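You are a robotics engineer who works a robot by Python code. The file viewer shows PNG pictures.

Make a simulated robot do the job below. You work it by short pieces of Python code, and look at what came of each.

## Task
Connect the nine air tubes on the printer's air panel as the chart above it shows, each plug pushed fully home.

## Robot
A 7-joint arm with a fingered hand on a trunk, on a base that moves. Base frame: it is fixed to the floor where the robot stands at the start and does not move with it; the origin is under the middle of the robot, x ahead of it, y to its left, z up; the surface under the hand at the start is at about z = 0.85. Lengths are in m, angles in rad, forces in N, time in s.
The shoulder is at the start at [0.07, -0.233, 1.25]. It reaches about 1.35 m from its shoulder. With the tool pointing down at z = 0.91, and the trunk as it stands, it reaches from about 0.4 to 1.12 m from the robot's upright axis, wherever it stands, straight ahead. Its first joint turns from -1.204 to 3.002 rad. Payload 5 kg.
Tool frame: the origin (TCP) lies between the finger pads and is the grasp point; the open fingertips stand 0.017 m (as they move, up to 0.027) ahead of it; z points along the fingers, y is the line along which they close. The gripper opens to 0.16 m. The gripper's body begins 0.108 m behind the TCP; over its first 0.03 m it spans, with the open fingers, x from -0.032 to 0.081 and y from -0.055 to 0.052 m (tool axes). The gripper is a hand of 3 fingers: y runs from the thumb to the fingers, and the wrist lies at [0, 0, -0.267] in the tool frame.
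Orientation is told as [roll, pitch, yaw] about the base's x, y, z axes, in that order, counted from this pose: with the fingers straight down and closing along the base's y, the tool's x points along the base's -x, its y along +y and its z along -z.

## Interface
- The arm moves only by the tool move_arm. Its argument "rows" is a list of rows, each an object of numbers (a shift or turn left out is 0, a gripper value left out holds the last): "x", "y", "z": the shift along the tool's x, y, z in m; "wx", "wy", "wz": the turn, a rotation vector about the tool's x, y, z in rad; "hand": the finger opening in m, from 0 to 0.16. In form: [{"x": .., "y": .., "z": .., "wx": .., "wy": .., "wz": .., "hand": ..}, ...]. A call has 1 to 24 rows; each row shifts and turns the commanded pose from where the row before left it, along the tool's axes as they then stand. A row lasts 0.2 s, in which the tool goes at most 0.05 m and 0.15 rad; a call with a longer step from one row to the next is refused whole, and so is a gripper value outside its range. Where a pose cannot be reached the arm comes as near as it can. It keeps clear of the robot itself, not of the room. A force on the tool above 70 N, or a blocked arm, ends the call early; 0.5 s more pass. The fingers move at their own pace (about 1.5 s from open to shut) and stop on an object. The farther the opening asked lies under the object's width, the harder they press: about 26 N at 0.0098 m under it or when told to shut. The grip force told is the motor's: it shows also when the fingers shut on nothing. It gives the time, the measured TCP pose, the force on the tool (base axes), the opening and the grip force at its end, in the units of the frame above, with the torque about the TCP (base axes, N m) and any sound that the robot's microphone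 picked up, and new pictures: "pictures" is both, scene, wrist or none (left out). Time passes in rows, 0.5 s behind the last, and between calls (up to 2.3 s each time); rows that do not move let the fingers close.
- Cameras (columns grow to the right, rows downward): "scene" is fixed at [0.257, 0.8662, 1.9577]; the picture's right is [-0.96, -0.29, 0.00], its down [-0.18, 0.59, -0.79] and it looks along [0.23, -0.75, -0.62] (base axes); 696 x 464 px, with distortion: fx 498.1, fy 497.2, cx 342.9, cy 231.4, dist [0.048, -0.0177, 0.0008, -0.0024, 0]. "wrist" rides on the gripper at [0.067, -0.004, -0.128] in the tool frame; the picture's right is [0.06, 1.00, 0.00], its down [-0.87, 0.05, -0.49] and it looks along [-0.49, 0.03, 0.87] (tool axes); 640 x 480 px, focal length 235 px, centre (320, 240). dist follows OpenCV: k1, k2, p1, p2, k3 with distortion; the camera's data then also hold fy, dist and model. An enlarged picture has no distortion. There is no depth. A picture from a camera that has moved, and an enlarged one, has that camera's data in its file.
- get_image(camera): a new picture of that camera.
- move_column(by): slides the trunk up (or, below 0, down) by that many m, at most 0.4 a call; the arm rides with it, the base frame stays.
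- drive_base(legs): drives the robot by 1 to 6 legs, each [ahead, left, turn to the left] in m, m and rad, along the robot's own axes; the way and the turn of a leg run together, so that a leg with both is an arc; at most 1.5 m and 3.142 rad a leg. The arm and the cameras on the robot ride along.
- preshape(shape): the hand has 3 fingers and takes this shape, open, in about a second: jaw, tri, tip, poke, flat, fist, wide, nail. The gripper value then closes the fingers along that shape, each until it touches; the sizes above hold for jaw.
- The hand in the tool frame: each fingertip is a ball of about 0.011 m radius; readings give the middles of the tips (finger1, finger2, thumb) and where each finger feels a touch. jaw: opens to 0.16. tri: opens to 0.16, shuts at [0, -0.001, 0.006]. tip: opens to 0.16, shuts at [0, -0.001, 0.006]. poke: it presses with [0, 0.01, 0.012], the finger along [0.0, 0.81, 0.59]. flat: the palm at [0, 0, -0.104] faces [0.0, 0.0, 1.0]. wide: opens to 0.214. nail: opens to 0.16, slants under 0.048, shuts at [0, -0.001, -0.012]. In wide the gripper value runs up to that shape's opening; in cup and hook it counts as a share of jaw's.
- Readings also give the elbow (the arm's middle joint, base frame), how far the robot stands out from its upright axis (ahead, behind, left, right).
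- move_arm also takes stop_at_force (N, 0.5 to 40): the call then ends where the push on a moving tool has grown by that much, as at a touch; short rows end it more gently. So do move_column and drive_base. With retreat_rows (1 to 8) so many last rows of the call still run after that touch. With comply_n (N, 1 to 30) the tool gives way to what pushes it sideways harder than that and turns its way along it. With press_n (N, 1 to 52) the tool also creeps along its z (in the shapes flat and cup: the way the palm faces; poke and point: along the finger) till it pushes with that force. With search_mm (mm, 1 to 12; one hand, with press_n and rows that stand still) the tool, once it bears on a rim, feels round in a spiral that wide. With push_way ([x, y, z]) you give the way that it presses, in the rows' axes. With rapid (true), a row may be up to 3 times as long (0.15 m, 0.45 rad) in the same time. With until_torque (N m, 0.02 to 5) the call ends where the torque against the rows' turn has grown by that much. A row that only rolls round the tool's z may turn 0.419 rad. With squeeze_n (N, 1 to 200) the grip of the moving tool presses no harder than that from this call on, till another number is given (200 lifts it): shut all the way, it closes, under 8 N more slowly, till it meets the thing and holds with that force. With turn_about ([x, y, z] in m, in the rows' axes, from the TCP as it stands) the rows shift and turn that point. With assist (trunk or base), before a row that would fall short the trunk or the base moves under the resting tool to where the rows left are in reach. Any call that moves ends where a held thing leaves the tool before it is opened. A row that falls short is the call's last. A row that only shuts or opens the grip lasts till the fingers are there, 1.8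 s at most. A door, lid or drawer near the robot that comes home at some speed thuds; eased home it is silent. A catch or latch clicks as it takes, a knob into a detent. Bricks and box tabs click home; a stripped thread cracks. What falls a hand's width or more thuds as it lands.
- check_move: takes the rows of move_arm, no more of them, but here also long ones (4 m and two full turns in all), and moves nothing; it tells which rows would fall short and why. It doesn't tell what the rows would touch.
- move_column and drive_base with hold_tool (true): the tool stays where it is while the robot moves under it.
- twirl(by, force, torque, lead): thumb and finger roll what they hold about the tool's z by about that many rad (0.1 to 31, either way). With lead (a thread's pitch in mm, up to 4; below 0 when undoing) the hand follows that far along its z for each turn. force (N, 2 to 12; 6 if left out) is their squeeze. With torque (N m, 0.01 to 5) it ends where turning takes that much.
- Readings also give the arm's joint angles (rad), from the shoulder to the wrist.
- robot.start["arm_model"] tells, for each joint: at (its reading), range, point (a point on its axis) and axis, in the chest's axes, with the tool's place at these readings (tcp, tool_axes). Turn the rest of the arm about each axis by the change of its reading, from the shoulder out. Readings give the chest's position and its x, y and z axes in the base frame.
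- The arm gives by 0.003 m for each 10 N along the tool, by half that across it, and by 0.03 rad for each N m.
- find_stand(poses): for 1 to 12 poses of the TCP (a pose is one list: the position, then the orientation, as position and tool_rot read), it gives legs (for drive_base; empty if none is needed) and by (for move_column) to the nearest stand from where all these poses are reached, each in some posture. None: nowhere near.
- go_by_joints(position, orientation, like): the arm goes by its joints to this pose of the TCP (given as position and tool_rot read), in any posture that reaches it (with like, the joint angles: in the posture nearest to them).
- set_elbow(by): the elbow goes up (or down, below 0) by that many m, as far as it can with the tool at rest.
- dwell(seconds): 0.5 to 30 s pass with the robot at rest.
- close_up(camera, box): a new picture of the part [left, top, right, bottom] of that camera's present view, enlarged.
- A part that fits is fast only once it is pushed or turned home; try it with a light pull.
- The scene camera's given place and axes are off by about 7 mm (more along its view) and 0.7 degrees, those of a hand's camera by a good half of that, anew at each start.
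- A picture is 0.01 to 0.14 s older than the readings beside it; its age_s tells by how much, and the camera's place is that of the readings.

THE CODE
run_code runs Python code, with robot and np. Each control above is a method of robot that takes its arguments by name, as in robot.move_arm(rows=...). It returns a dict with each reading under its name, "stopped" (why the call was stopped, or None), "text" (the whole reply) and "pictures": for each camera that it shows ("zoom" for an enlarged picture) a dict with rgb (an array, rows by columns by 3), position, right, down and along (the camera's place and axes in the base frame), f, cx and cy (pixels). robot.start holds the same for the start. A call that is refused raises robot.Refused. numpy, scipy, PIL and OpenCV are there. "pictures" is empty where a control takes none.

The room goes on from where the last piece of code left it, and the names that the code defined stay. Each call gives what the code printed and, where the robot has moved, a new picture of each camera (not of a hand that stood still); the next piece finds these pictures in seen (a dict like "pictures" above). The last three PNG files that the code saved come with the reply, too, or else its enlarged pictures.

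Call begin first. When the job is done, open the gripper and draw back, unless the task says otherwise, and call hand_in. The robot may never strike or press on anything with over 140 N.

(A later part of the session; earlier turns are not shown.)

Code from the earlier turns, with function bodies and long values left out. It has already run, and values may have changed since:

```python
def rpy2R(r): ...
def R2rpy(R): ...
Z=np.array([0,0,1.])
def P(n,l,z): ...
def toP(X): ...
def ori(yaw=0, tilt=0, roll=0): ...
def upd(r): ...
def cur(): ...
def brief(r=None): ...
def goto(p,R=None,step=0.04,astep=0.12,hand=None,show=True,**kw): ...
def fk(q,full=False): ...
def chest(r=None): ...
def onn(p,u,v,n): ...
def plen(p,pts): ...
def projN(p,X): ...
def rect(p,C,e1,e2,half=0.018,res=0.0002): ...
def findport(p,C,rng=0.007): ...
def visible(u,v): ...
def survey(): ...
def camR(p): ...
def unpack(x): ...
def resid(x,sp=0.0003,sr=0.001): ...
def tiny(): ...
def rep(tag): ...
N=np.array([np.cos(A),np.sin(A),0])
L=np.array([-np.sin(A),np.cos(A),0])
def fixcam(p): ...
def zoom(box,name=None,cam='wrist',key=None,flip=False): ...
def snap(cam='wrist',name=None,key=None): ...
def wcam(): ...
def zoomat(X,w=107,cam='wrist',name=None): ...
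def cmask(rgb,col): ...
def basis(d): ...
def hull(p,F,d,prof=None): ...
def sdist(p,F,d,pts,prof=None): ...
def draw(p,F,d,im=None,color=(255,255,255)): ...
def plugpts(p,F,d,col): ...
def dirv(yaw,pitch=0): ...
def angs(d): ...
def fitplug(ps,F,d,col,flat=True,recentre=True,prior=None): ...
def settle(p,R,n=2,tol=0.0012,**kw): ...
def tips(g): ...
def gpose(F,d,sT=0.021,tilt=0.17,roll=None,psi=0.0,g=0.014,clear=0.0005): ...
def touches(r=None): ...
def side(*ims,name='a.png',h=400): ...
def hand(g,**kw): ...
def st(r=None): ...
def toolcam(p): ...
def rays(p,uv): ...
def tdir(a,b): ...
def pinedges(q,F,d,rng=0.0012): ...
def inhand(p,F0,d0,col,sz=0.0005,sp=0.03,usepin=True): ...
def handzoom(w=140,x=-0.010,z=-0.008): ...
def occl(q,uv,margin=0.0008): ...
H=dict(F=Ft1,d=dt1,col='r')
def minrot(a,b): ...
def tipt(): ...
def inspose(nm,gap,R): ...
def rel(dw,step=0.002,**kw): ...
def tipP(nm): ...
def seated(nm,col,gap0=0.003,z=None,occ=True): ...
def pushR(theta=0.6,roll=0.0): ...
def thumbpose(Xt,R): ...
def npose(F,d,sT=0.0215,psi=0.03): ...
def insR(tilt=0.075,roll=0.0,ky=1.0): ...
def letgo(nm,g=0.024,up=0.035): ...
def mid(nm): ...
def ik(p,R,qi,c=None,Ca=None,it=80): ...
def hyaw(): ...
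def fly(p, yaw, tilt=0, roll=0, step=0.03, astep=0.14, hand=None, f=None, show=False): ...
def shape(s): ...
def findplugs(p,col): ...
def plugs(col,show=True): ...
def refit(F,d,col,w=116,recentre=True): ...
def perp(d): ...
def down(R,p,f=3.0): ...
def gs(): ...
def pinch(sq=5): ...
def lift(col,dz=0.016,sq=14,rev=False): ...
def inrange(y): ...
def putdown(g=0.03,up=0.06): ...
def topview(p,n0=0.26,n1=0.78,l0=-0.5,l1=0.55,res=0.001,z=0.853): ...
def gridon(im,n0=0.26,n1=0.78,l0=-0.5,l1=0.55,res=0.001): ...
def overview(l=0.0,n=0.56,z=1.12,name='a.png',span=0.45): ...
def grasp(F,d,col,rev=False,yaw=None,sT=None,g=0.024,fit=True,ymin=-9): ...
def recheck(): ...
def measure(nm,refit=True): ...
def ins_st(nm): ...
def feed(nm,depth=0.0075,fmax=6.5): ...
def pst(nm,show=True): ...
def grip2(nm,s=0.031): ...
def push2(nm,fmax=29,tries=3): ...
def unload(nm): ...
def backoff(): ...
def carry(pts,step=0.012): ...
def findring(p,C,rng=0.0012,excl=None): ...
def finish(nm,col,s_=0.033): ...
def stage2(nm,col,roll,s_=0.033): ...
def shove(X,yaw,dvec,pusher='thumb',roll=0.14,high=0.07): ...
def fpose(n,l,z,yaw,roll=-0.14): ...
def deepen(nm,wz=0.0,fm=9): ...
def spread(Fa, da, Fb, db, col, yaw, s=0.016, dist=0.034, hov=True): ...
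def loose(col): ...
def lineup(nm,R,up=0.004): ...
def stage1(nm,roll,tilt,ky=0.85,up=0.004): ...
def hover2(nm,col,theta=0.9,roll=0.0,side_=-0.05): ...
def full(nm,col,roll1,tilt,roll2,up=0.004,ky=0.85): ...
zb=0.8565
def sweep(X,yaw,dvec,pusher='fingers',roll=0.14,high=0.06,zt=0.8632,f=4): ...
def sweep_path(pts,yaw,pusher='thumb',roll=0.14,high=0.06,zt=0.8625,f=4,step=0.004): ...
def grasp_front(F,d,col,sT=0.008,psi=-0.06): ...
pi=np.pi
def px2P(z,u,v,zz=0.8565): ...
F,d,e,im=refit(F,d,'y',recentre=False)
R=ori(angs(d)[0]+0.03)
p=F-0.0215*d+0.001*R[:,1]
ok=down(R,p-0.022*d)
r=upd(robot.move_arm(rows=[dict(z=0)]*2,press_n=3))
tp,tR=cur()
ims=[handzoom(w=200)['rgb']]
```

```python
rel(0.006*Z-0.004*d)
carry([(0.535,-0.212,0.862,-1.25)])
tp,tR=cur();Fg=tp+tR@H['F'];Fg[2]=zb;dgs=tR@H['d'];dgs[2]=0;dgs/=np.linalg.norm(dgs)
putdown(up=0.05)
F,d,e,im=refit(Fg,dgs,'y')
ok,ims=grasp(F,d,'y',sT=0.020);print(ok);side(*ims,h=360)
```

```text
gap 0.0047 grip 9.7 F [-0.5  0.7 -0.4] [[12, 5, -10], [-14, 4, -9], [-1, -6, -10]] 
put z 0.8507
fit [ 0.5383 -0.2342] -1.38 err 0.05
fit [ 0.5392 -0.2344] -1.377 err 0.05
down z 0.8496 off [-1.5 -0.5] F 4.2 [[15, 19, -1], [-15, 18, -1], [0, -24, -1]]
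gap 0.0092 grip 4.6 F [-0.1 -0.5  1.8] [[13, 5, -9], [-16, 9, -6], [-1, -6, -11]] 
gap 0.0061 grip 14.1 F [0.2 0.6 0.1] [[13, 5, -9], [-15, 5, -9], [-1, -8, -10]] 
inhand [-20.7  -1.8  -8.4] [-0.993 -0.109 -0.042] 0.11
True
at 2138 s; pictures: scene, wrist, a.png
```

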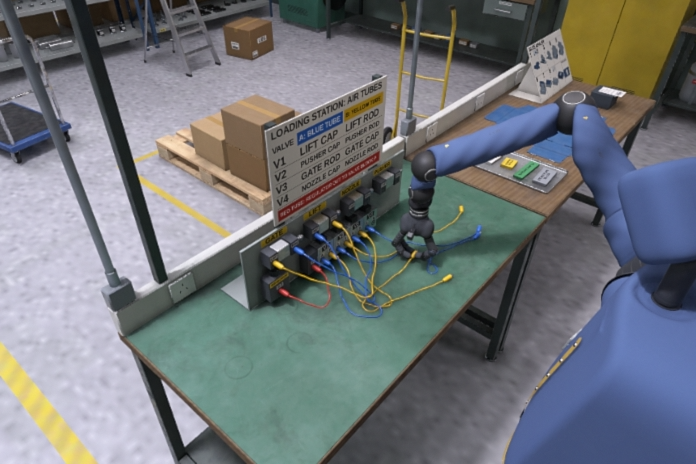

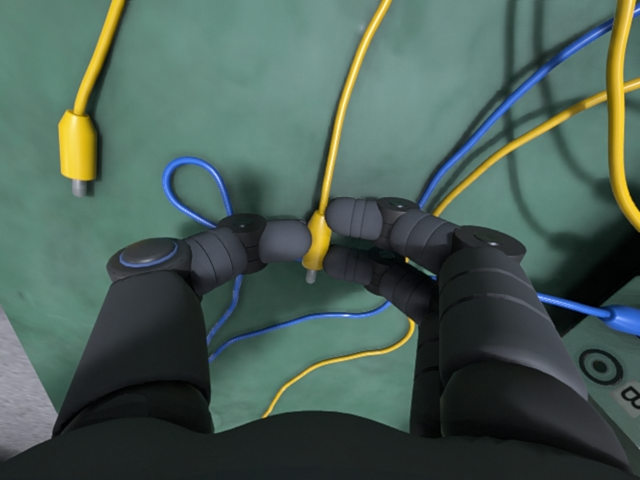

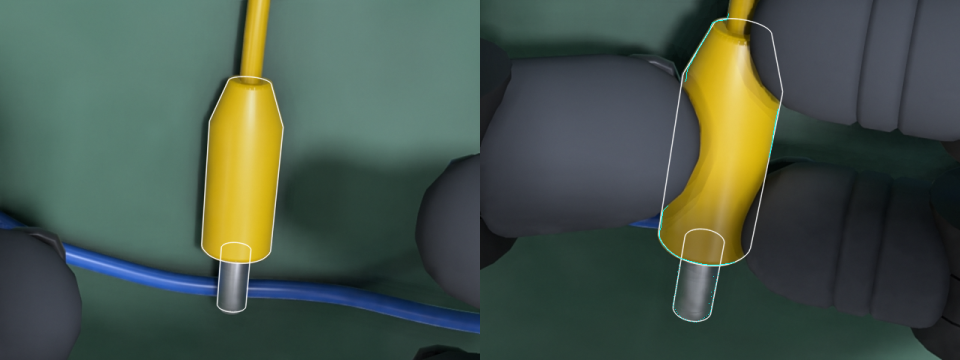

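```python
ims=[]
ok=carry([(0.54,-0.22,0.90,-1.35),(0.55,-0.275,0.905,-1.4)],step=0.006);ims.append(zoomat(P(0.5,-0.1,0.87),w=190,cam='scene')['rgb'])
if ok: ok=carry([(0.565,-0.335,0.91,-1.35)],step=0.006);ims.append(zoomat(P(0.5,-0.1,0.87),w=190,cam='scene')['rgb'])
print(ok);side(*ims,h=460)
```

```text
gap 0.0059 grip 14.2 F [ 0.4 -0.2 -0.2] [[13, 5, -9], [-14, 5, -9], [-1, -6, -11]] 
gap 0.0059 grip 13.6 F [-0.1  0.6 -0.6] [[14, 4, -9], [-14, 5, -9], [0, -7, -10]] 
True
at 2148 s; pictures: scene, wrist, a.png
```

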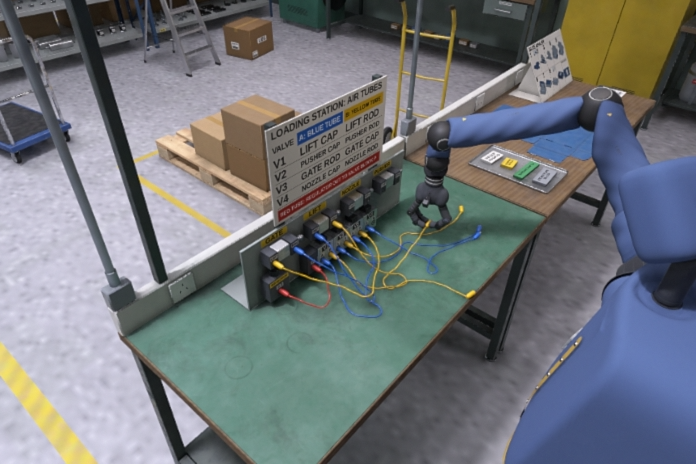

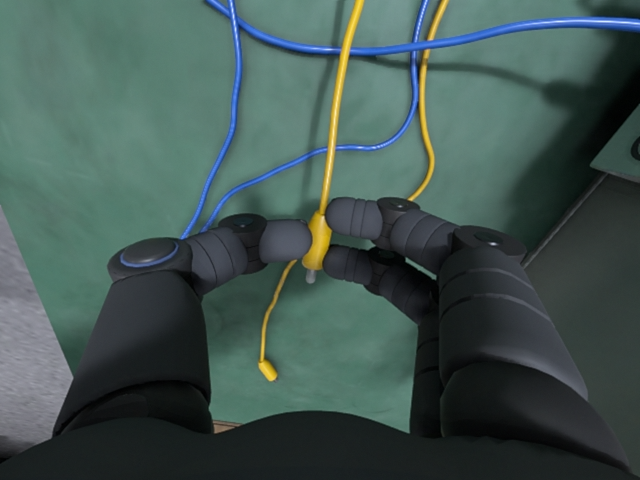

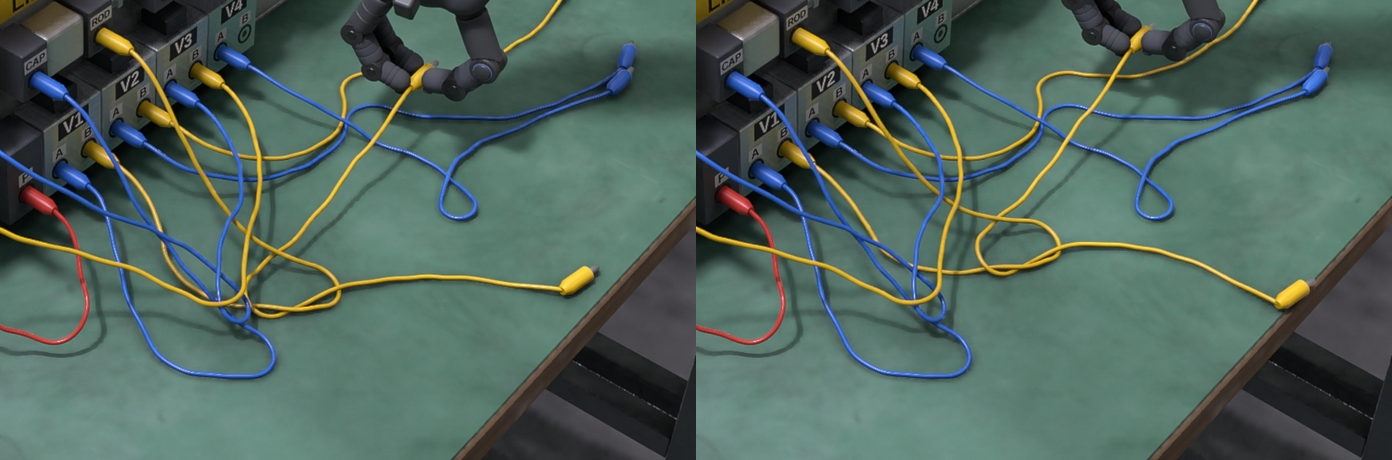

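```python
ims=[]
ok=carry([(0.60,-0.315,0.925,-1.0)],step=0.006);ims.append(zoomat(P(0.45,-0.15,0.87),w=190,cam='scene')['rgb'])
print(ok);side(*ims,h=460)
```

```text
gap 0.0059 grip 13.9 F [-0.1  0.6 -0.2] [[14, 5, -9], [-14, 5, -9], [-1, -7, -11]] 
True
at 2150 s; pictures: scene, wrist, a.png
```

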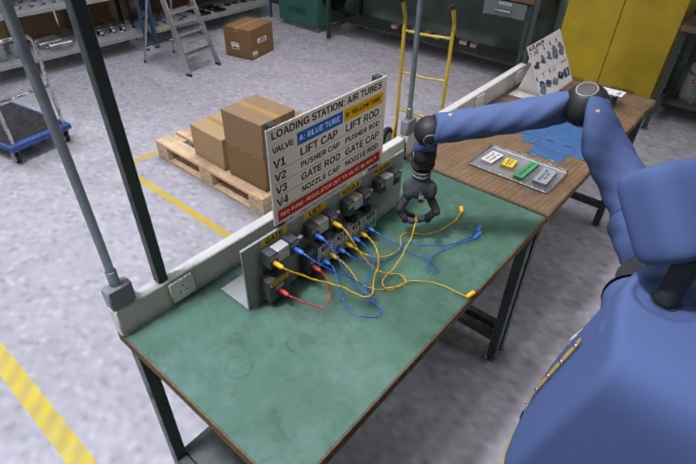

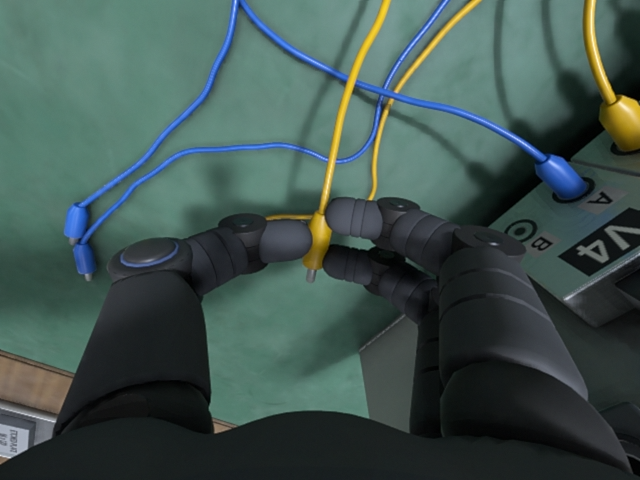

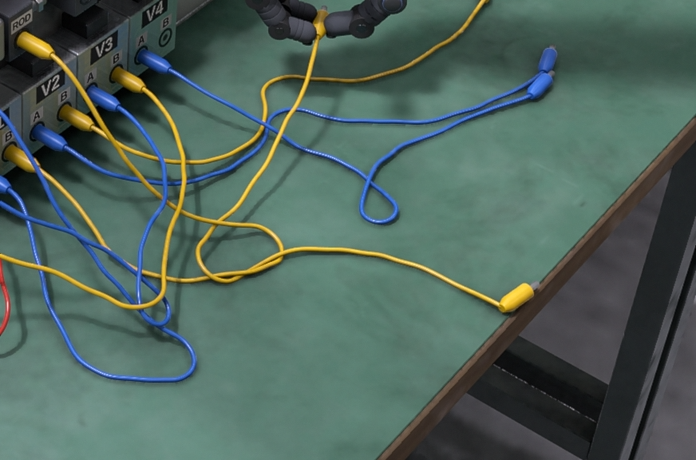

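```python
ims=[]
ok=carry([(0.625,-0.295,0.935,-0.55,0.03,0.15),(0.655,-0.255,0.935,-0.05,0.06,0.35)],step=0.006);im0=zoomat(P(0.45,-0.15,0.87),w=190,cam='scene')['rgb']
print(ok)
if ok:
    ok,ims=stage1('V4B',0.5,0.07,ky=0.85,up=0.02);print(ok)
    side(*ims[-3:],h=280,name='b.png')
side(im0,zoomat(P(0.45,-0.15,0.87),w=190,cam='scene')['rgb'],h=400)
```

```text
gap 0.0059 grip 14.3 F [0.5 0.4 0.4] [[12, 6, -9], [-15, 5, -9], [-1, -7, -11]] 
True
inhand [-21.1  -1.8  -7.7] [-0.993 -0.112 -0.048] 0.1
score 13.1 img [9.8 1.  3. ] abs [9.8 0.7 2.2] dir [ 0.993 -0.076  0.093] tip shift [-0.1 -0.2  0.1]
score 14.3 img [8.2 0.5 0.9] abs [8.2 0.3 0.2] dir [ 0.992 -0.078  0.096] tip shift [-0.1 -0.2  0. ]
tip-port [-2.3 -2.   0.1] F [ 0.3  0.  -0.7] T [-0.   -0.04 -0.04] grip 13.9  
tip-port [ 0.4  0.4 -1.5] F [ 0.6 -0.3 -0.5] T [ 0.01  0.01 -0.02] grip 14.1  
tip-port [ 1.4  0.5 -0.6] F [-3.3  1.3  0.8] T [-0.01 -0.06 -0.01] grip 14.0  
tip-port [ 4.3 -0.9  1.4] F [-2.6  0.7 -0.4] T [-0.06 -0.08  0.01] grip 13.8  stopped in row 3: the force on the tool 
tip-port [ 4.8 -1.   1. ] F [-5.9  0.9  3. ] T [-0.02 -0.11  0.07] grip 13.5  
tip-port [ 5.6  0.3 -0.9] F [-11.3   1.4   1.6] T [-0.02 -0.11  0.  ] grip 14.7  
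True
at 2166 s; pictures: scene, wrist, b.png, a.png
```

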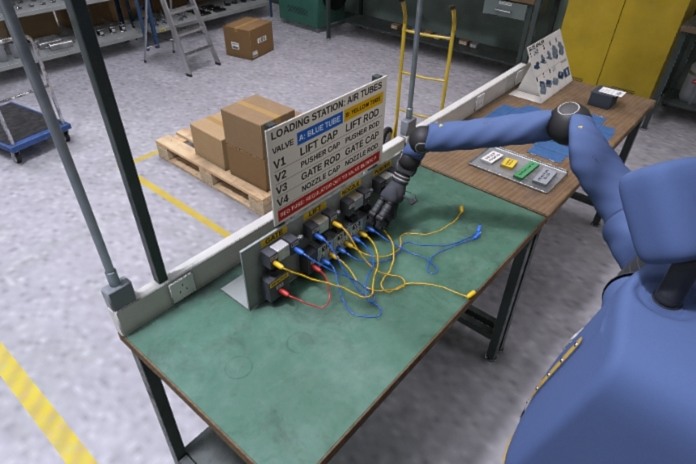

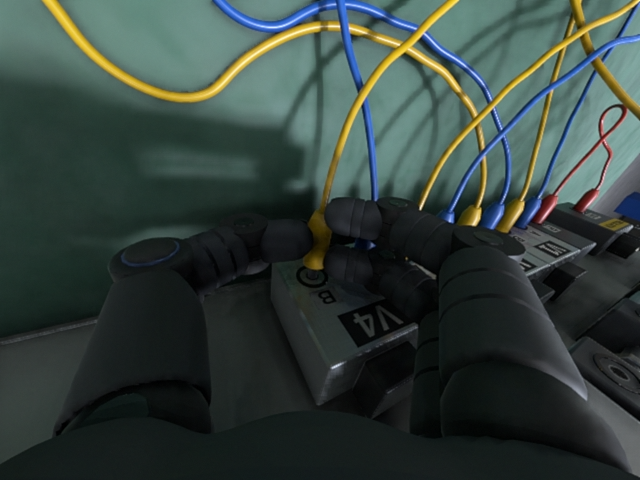

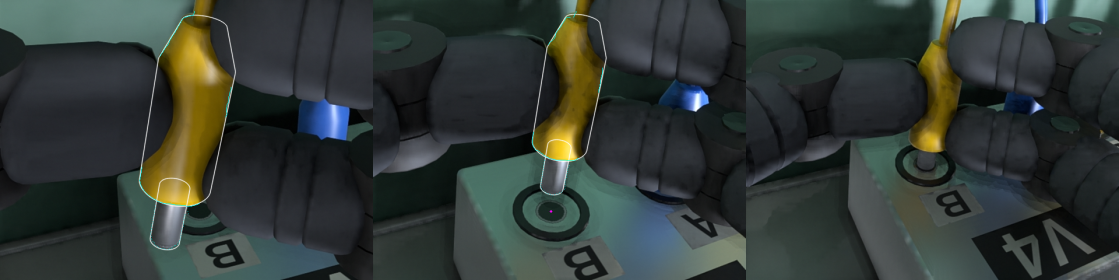

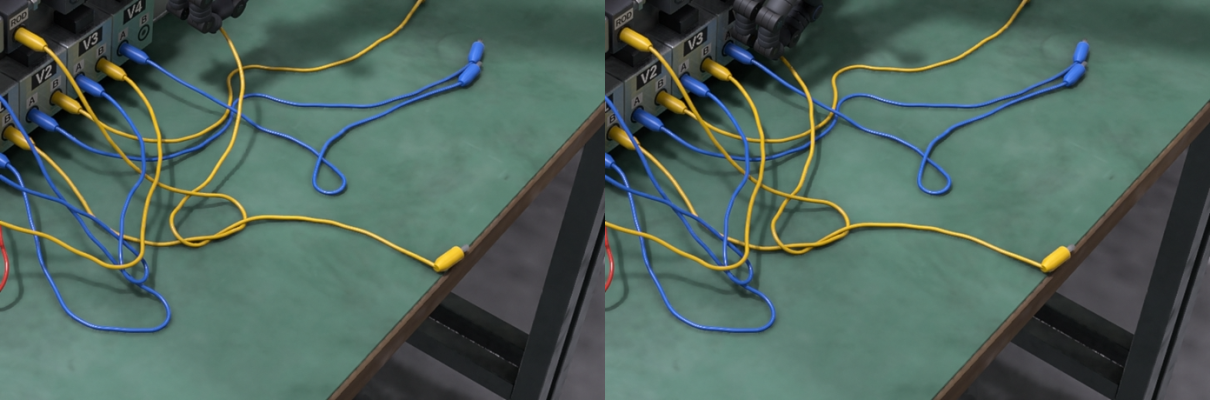

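```python
deepen('V4B',wz=-0.05,fm=10)
if tipP('V4B')[0]>5.2:
    s,ims=stage2('V4B','y',0.35);side(*ims,h=280,name='b.png');print('snap',s)
```

```text
tip-port [ 6.5 -0.4 -0.5] F [-11.4   1.1   0.9] T [-0.02 -0.08 -0.08] grip 14.1  
tip-port [ 5.2 -1.1  0.7] F [-0.3 -0.   0.7] T [0.01 0.   0.01] grip 0.0  
V4B gap mm 7.43 yaw,pitch [-0.049  0.093] ring off [0.  0.3 1. ] ring score 8.4 n 363
gap 0.001 grip 3.6 F [-0.3 -0.8  0.4] [None, [-14, 4, 8], [-7, -6, 6]] 
mid [-35.6   2.2  -3. ] F [-0.3 -0.8  0.4] grip 3.6  
mid [-39.    1.5  -3.1] F [-0.5  2.2  0.5] grip 23.4  
mid [-29.    0.4  -0.4] F [-9.7  2.1 -0.6] grip 26.2 snap 
snap after 5 steps, before: mid [-33.1  -0.3  -1.1] F [-10.1   3.1   0.5] grip 25.9  
snap True
at 2209 s; pictures: scene, wrist, b.png
```

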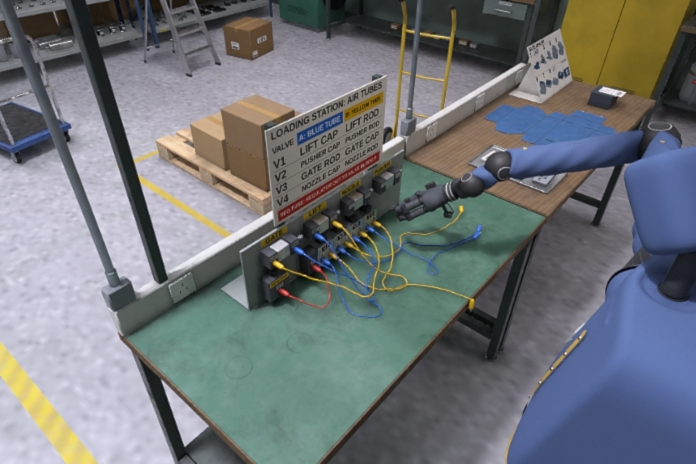

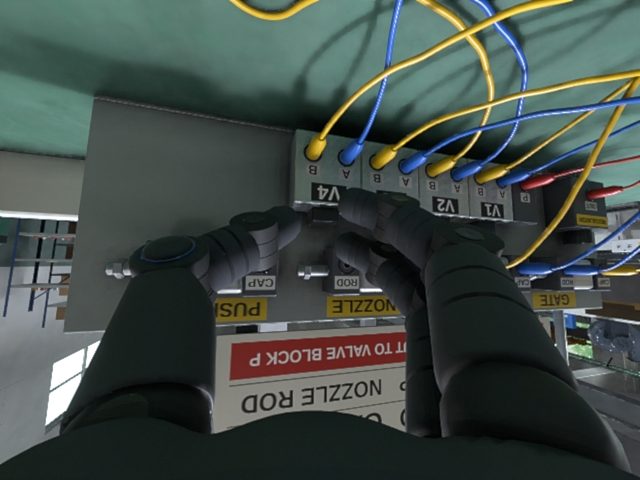

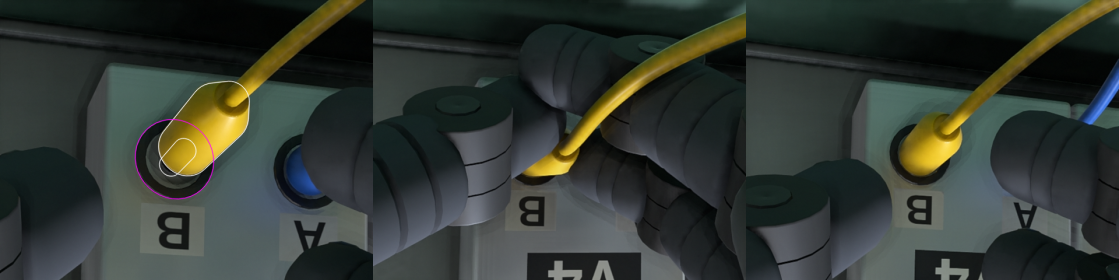

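```python
overview(-0.2,n=0.45,z=1.12,name='a.png',span=0.4)
z=zoomat(P(0.30,-0.17,0.845),w=200)
side(z['rgb'],zoomat(P(0.33,-0.15,0.85),w=90,cam='scene')['rgb'],h=440,name='b.png');print(toP(cur()[0]))
```

```text
[ 0.4537 -0.2019  1.1194]
at 2211 s; pictures: scene, wrist, a.png, b.png
```

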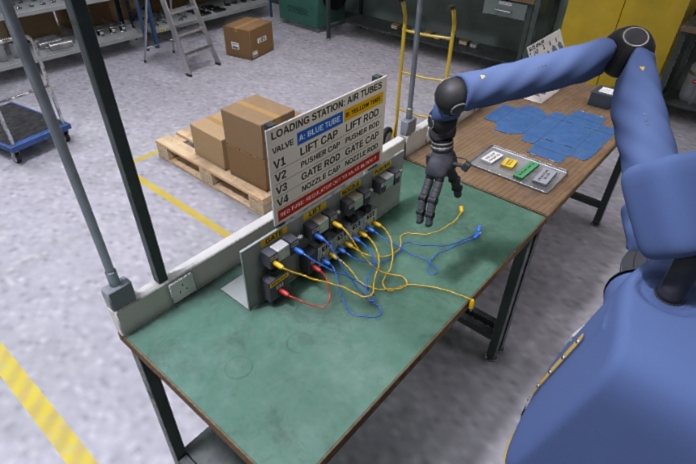

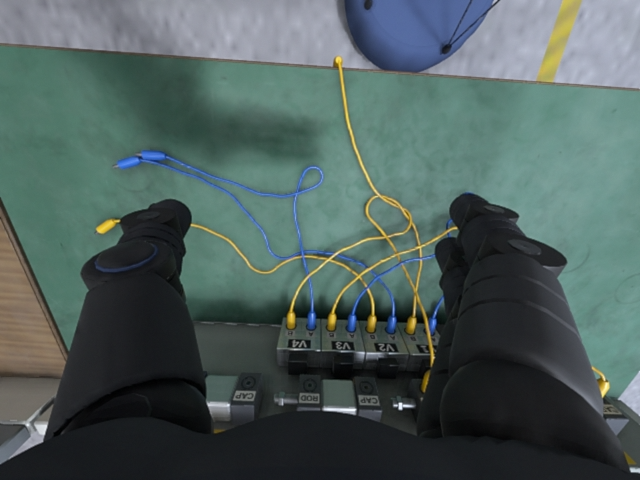

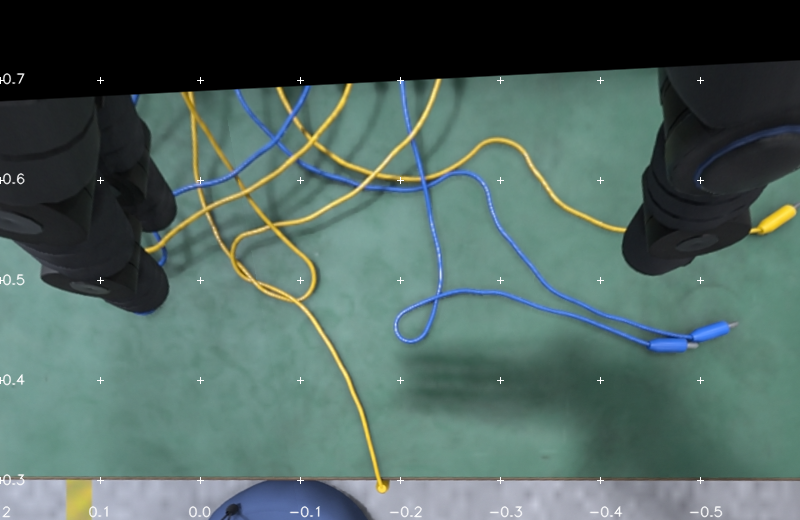

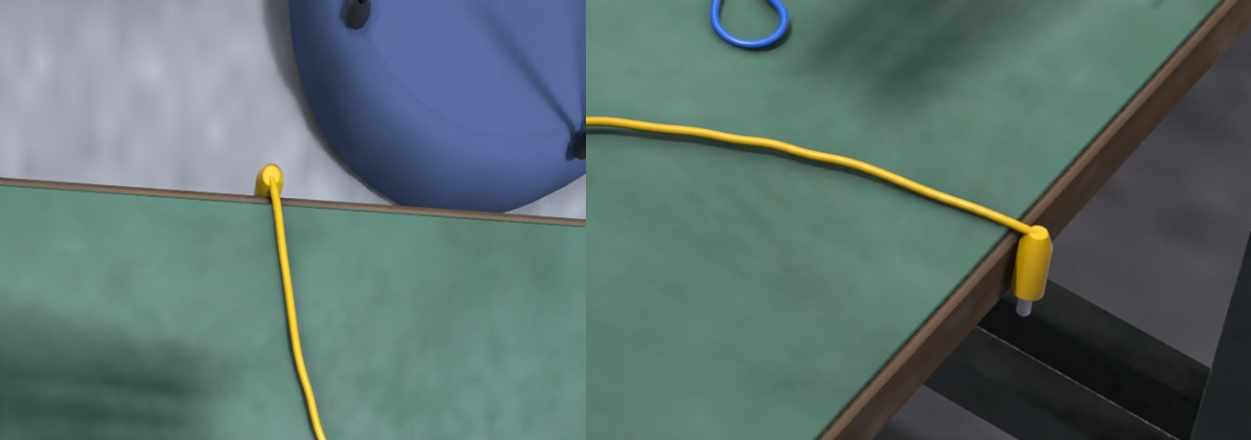

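```python
shape('nail')
fly(P(0.345,-0.168,0.915),0.25,hand=0.044)
z=zoomat(P(0.325,-0.172,0.853),w=200)
def maskpts(z,col,zz):
    m_=cmask(z['rgb'],col);vv,uu=np.nonzero(m_)
    rr=(uu[:,None]+0.5-z['cx'])/z['f']*np.array(z['right'])+(vv[:,None]+0.5-z['cy'])/z['f']*np.array(z['down'])+np.array(z['along'])
    X_=np.array(z['position'])+rr*((zz-z['position'][2])/rr[:,2])[:,None]
    return np.stack([X_@N,X_@L],1)
Q=maskpts(z,'y',0.852)
for n_ in np.arange(0.28,0.39,0.01):
    k_=np.abs(Q[:,0]-n_)<0.001
    if k_.sum(): print(round(n_,2),np.round([Q[k_,1].mean(),np.ptp(Q[k_,1])],4))
side(z['rgb'],h=480);print(toP(cur()[0]))
```

```text
0.29 [-0.1821  0.0128]
0.3 [-0.1788  0.0051]
0.31 [-0.1763  0.0046]
0.32 [-0.1739  0.0042]
0.33 [-0.1714  0.0045]
0.34 [-0.1689  0.0046]
0.35 [-0.1665  0.0045]
0.36 [-0.1641  0.0045]
0.37 [-0.161   0.0046]
0.38 [-0.157   0.0051]
[ 0.3427 -0.1668  0.9151]
at 2214 s; pictures: scene, wrist, a.png
```

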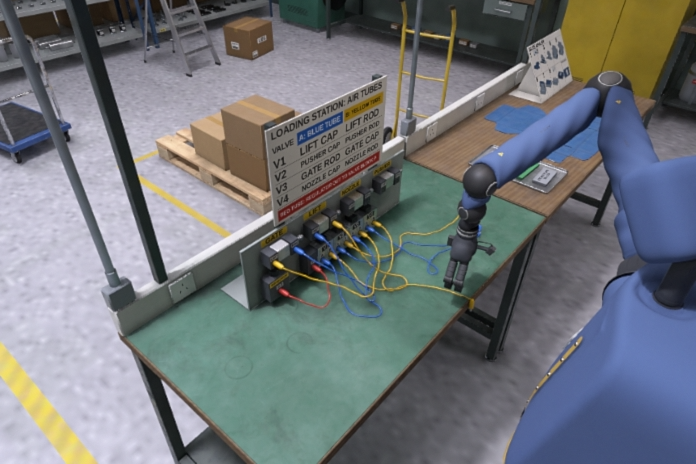

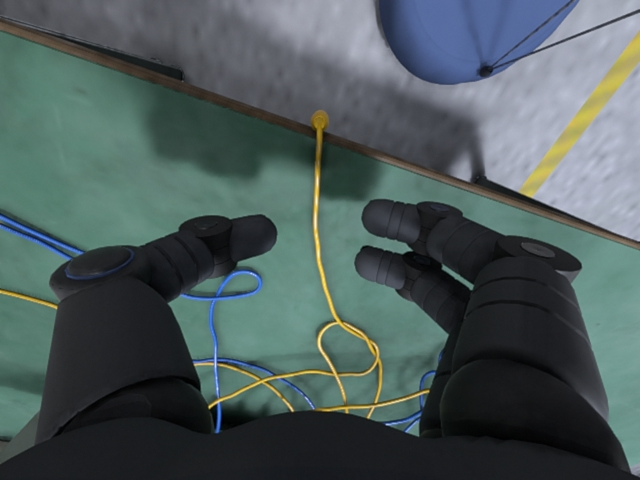

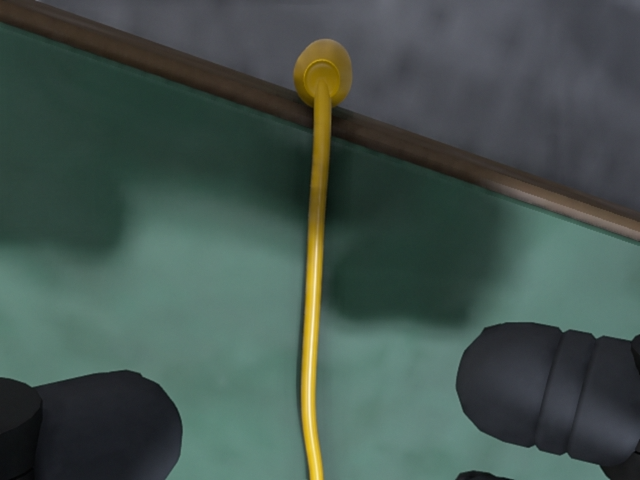

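```python
R=ori(0.245);p=P(0.338,-0.1694,0.8485)+0.0015*R[:,1]
hand(0.016)
ok=down(R,p)
r=upd(robot.move_arm(rows=[dict(hand=0.0)],squeeze_n=5,press_n=3));r=upd(robot.dwell(seconds=0.7));gs()
im1=handzoom(w=240,x=0.015)['rgb']
rel(0.010*Z,step=0.004);gs()
side(im1,handzoom(w=240,x=0.015)['rgb'],zoomat(P(0.32,-0.17,0.85),w=60,cam='scene')['rgb'],h=360)
```

```text
down z 0.849 off [ 0.3 -0.8] F 1.8 [[15, 19, -1], [-15, 20, -1], None]
gap 0.0 grip 5.4 F [ 0.1 -0.1  3.8] [[15, 5, -2], [-15, 6, 0], [0, -10, -1]] 
gap 0.0 grip 4.9 F [-0.5 -0.   0.1] []
at 2224 s; pictures: scene, wrist, a.png
```

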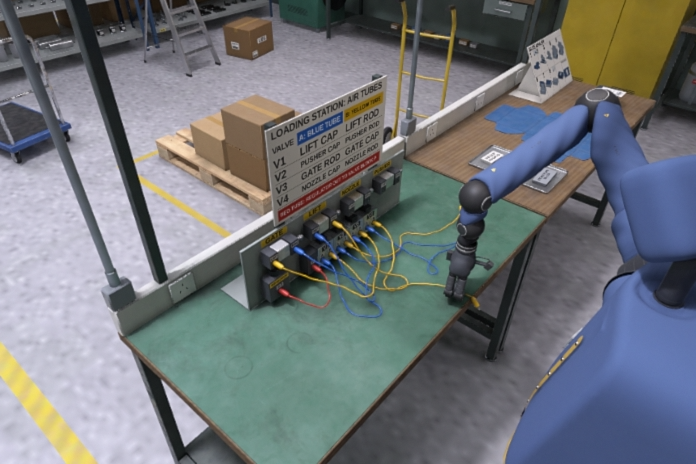

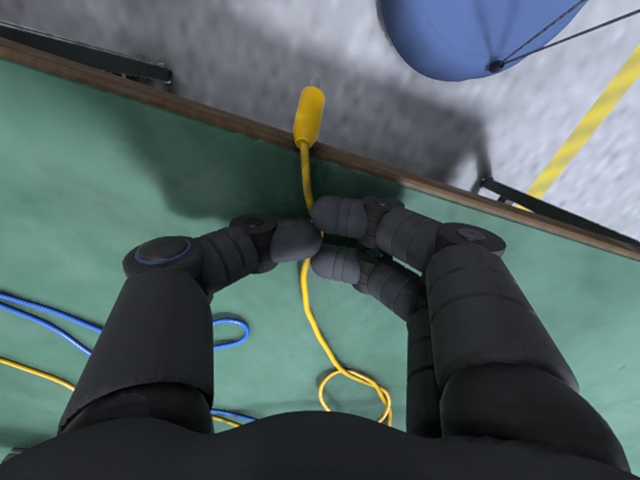

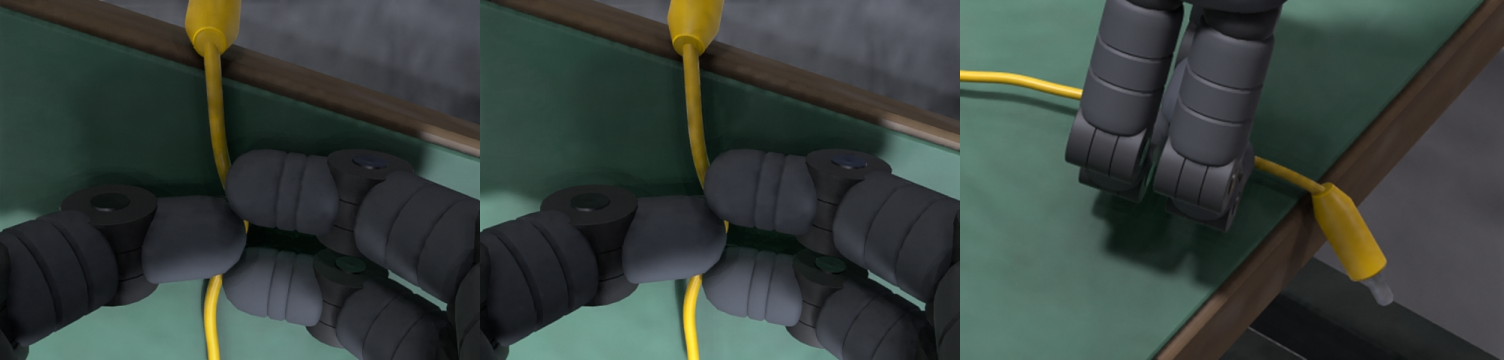

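```python
rel(0.03*Z+0.004*N,step=0.005)
im1=handzoom(w=300,x=0.02)['rgb'];im2=zoomat(P(0.33,-0.17,0.86),w=70,cam='scene')['rgb']
side(im1,im2,h=400)
```

```text
at 2226 s; pictures: scene, wrist, a.png
```

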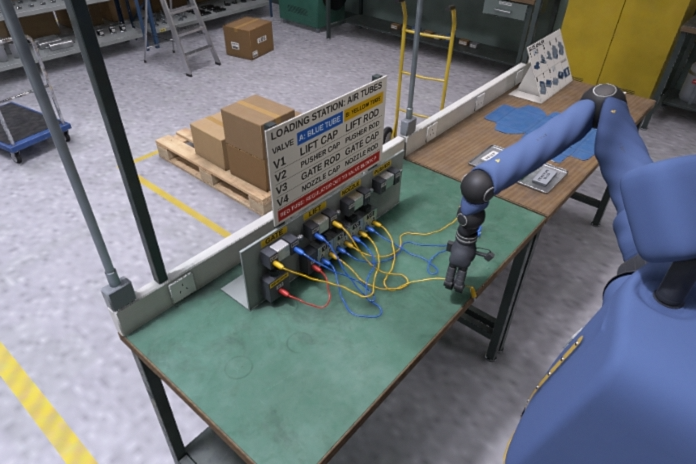

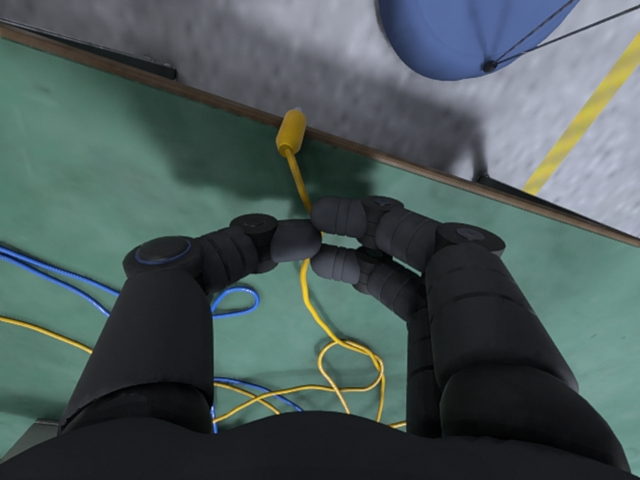

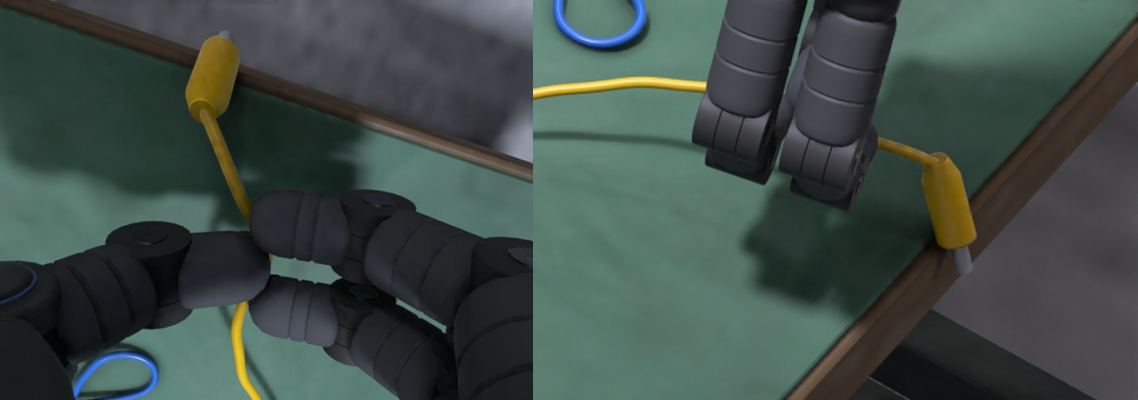

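```python
ok=carry([(0.355,-0.185,0.905,0.55),(0.375,-0.235,0.905,1.35),(0.378,-0.24,0.90,1.75)],step=0.006)
im1=handzoom(w=300,x=0.02)['rgb']
if ok: ok=carry([(0.378,-0.215,0.872,1.75),(0.378,-0.205,0.856,1.75)],step=0.004)
side(im1,handzoom(w=300,x=0.02)['rgb'],zoomat(P(0.40,-0.2,0.86),w=130,cam='scene')['rgb'],h=360)
```

```text
gap 0.0 grip 5.1 F [ 0.2 -0.2  0.7] [] 
gap 0.0 grip 4.4 F [ 0.2 -0.   0.6] []
at 2236 s; pictures: scene, wrist, a.png
```

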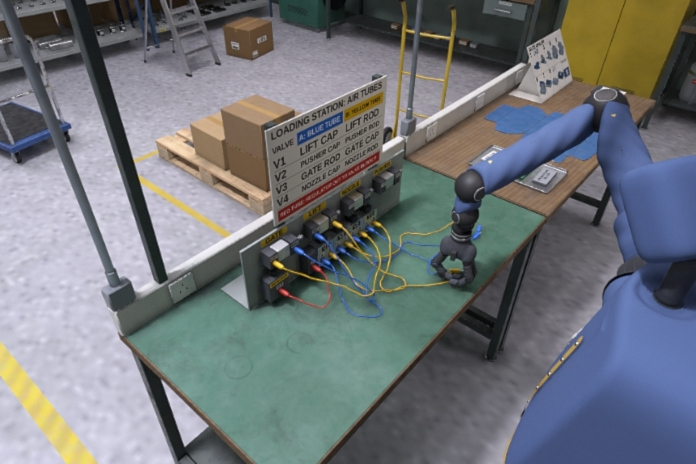

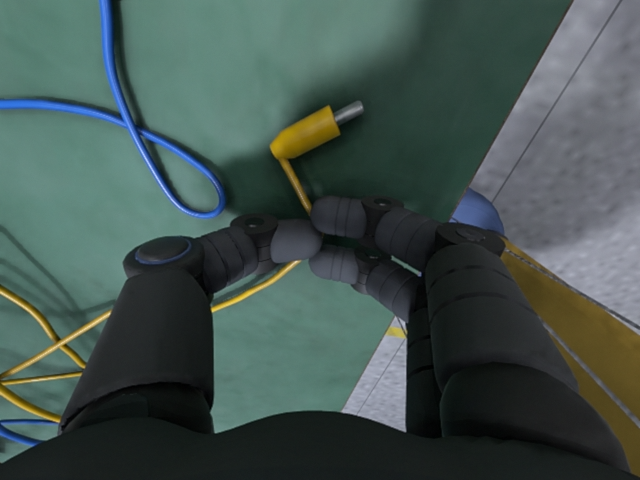

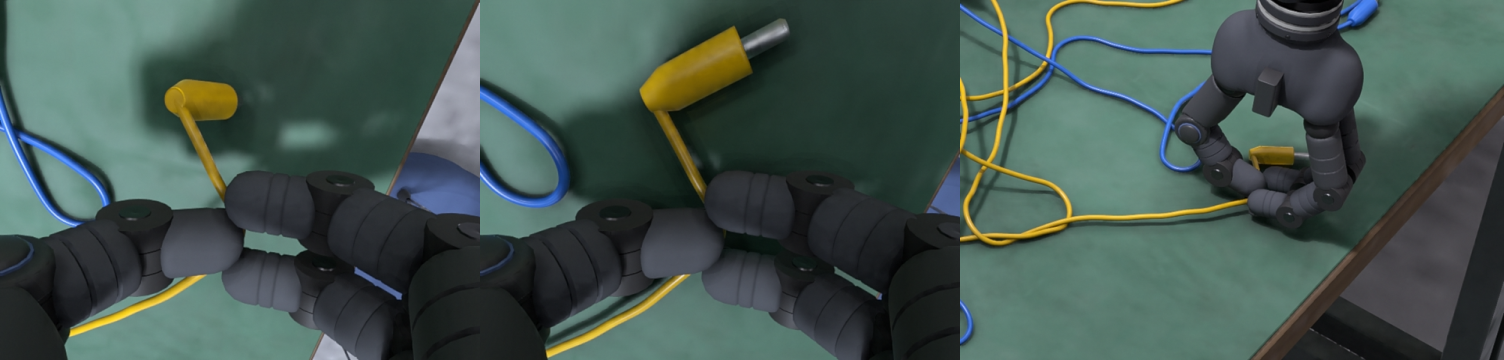

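```python
carry([(0.398,-0.195,0.855,1.05)],step=0.004)
im1=handzoom(w=300,x=0.02)['rgb']
rel(-0.003*Z);hand(0.025);rel(0.06*Z,step=0.008)
fly(P(0.39,-0.23,0.93),0.8,hand=0.044)
side(im1,zoomat(P(0.39,-0.22,zb),w=280)['rgb'],h=420);loose('y')
```

```text
gap 0.0 grip 5.0 F [0.  0.7 0.3] [] 
y [ 0.3812 -0.2771] -2.56 437
y [ 0.7106 -0.1083] -0.66 862
at 2243 s; pictures: scene, wrist, a.png
```

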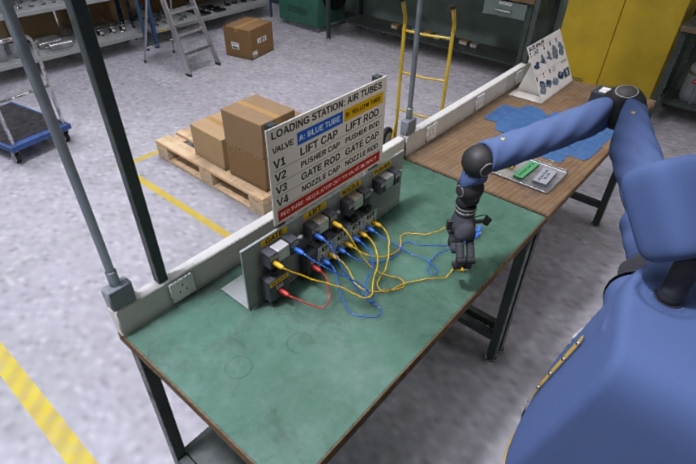

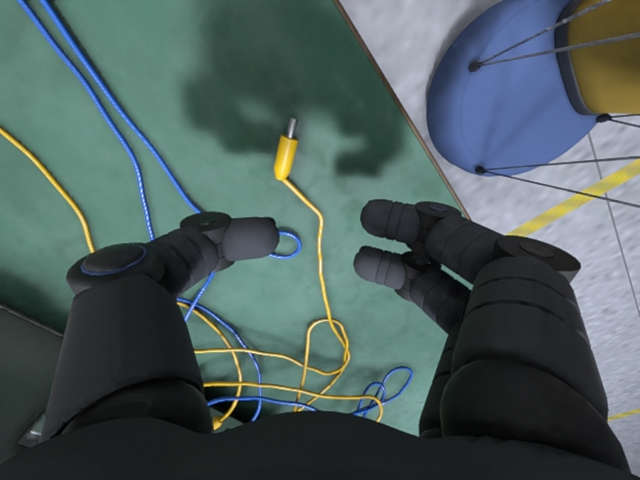

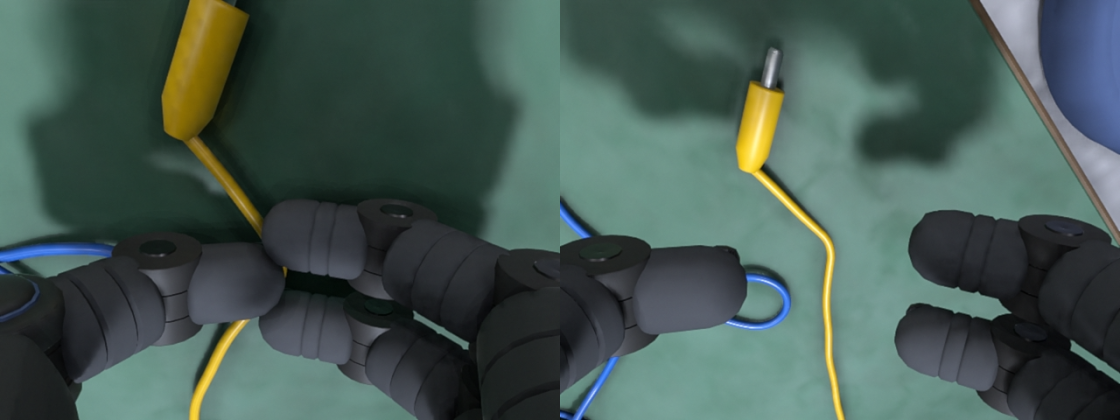

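```python
F,d,e,im=refit(P(0.381,-0.277,zb),dirv(-2.56),'y')
ok,ims=grasp(F,d,'y',rev=True,sT=0.0135);print(ok)
if ok:
    ok=carry([(0.395,-0.28,0.868,pi-1.7),(0.40,-0.29,0.865,pi-0.95)],step=0.008)
    ims.append(zoomat(P(0.45,-0.2,0.87),w=150,cam='scene')['rgb'])
side(*ims[-2:],h=420)
```

```text
fit [ 0.3795 -0.2778] -2.592 err 0.09
fit [ 0.3776 -0.2776] -2.6 err 0.14
down z 0.8472 off [-0.4  0.4] F 5.7 [[14, 20, -2], [-16, 20, -2], [1, -24, -2]]
gap 0.0103 grip 5.2 F [-0.1 -0.4  2.5] [[13, 8, -8], [-14, 6, -10], [0, -10, -9]] 
gap 0.007 grip 14.1 F [0.6 0.9 0.8] [[12, 6, -10], [-14, 5, -10], [-1, -8, -9]] 
True
gap 0.0067 grip 14.0 F [ 0.2 -0.1  0.1] [[12, 6, -10], [-14, 4, -10], [0, -8, -9]]
at 2261 s; pictures: scene, wrist, a.png
```

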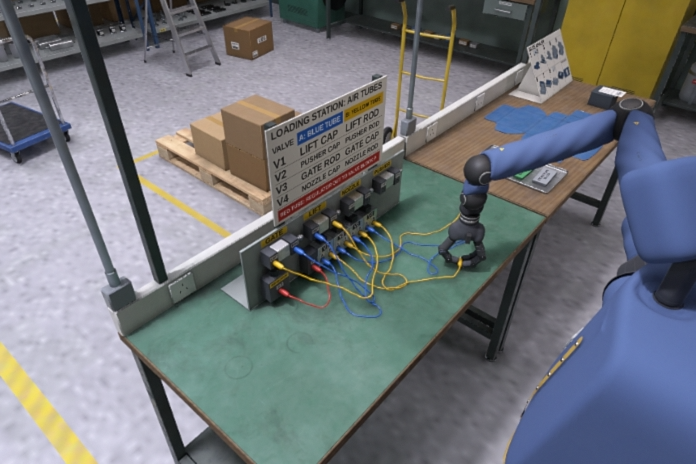

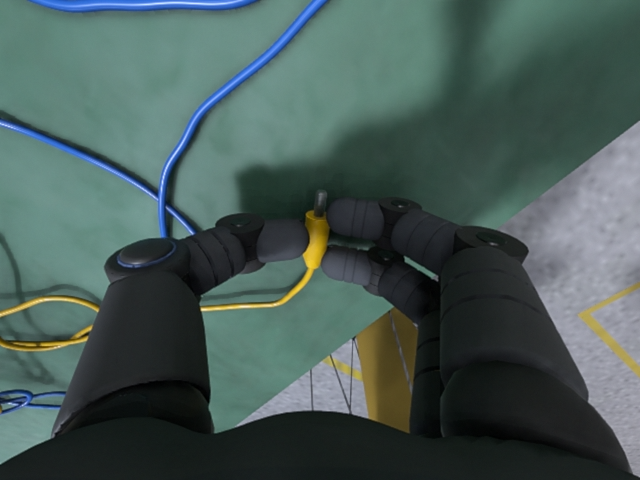

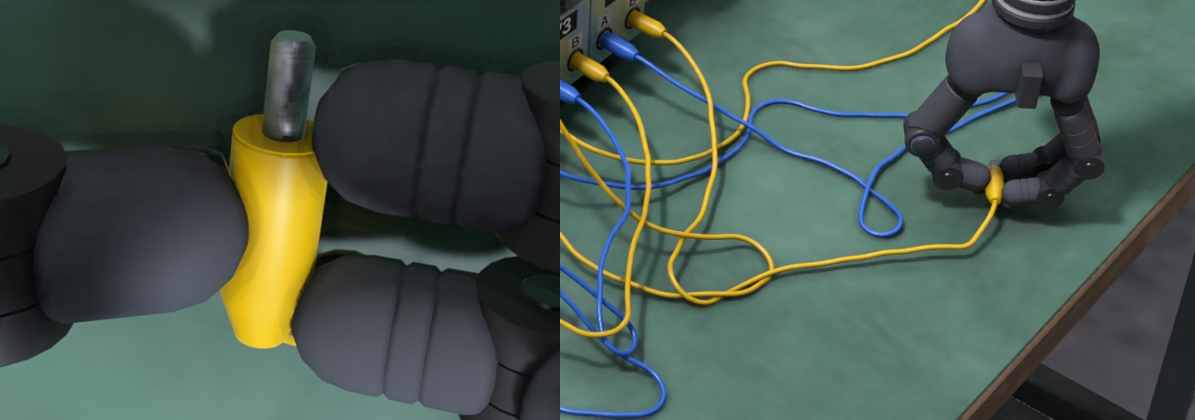

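```python
putdown()
fly(P(0.40,-0.29,0.95),-1.2,hand=0.044)
Ls=[(F_,d_) for F_,d_,a_ in plugs('y',show=False) if np.linalg.norm(F_-P(0.40,-0.30,zb))<0.07]
print([(np.round(toP(F_),3),round(angs(d_)[0],2)) for F_,d_ in Ls],toP(cur()[0]),hyaw())
side(zoomat(P(0.40,-0.29,zb),w=260)['rgb'],h=400)
```

```text
put z 0.8491
[(array([ 0.405, -0.302,  0.856]), np.float64(-1.25))] [ 0.4003 -0.2898  0.9487] -1.1945
at 2273 s; pictures: scene, wrist, a.png
```

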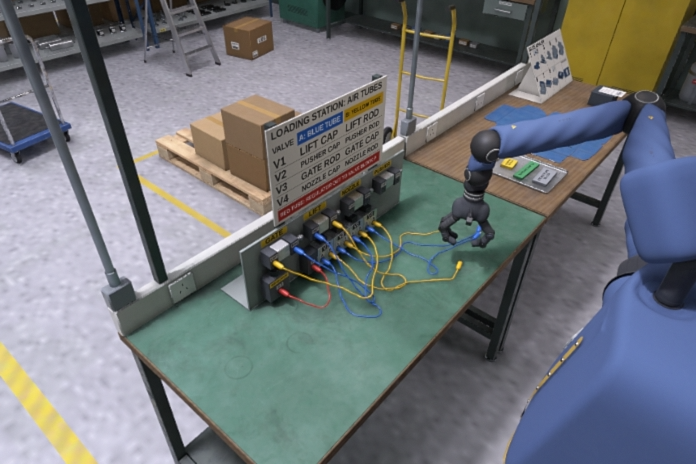

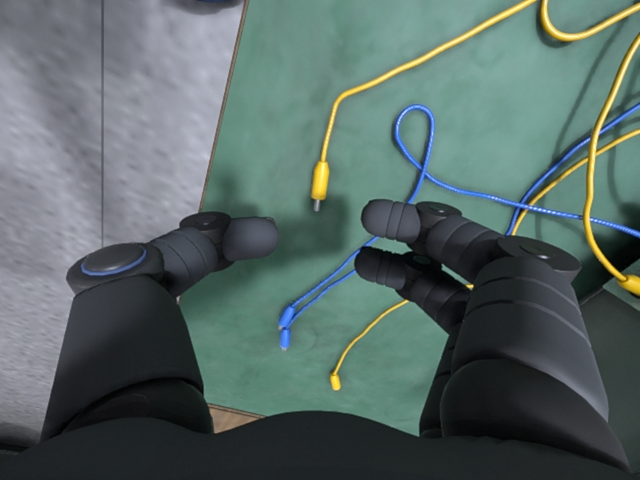

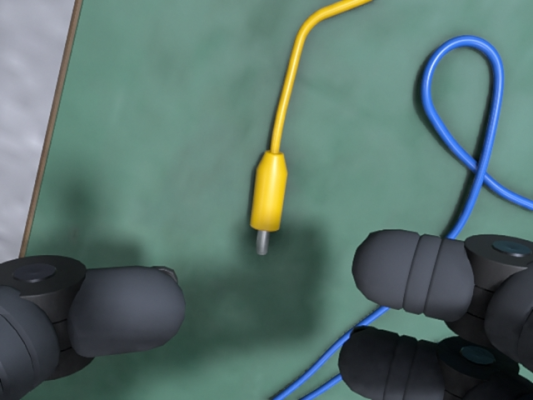

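```python
F,d,e,im=refit(*Ls[0],'y')
ok,ims=grasp(F,d,'y',sT=0.0205);print(ok)
if ok:
    ok=carry([(0.44,-0.29,0.93,-1.15),(0.52,-0.28,1.0,-0.8),(0.60,-0.265,1.04,-0.45),(0.635,-0.26,1.055,-0.3)],step=0.008)
    ims.append(zoomat(P(0.58,-0.15,0.93),w=150,cam='scene')['rgb'])
print(ok);side(*ims[-2:],h=440)
```

```text
fit [ 0.4044 -0.3016] -1.269 err 0.07
fit [ 0.4052 -0.3012] -1.268 err 0.07
down z 0.8481 off [-0.   0.3] F 4.7 [[17, 19, -2], [-14, 19, -1], [0, -24, -2]]
gap 0.0086 grip 5.0 F [ 0.1 -0.1  3.7] [[14, 8, -7], [-14, 9, -6], [-1, -8, -10]] 
gap 0.0061 grip 14.4 F [ 0.  -0.1 -0.3] [[13, 5, -9], [-14, 6, -10], [-1, -7, -10]] 
inhand [-20.6  -2.   -8.5] [-0.993 -0.114 -0.028] 0.11
True
gap 0.0044 grip 9.9 F [ 0.   0.  -0.5] [[11, 5, -5], [-13, 4, -9], [-2, -7, -9]] 
True
at 2300 s; pictures: scene, wrist, a.png
```

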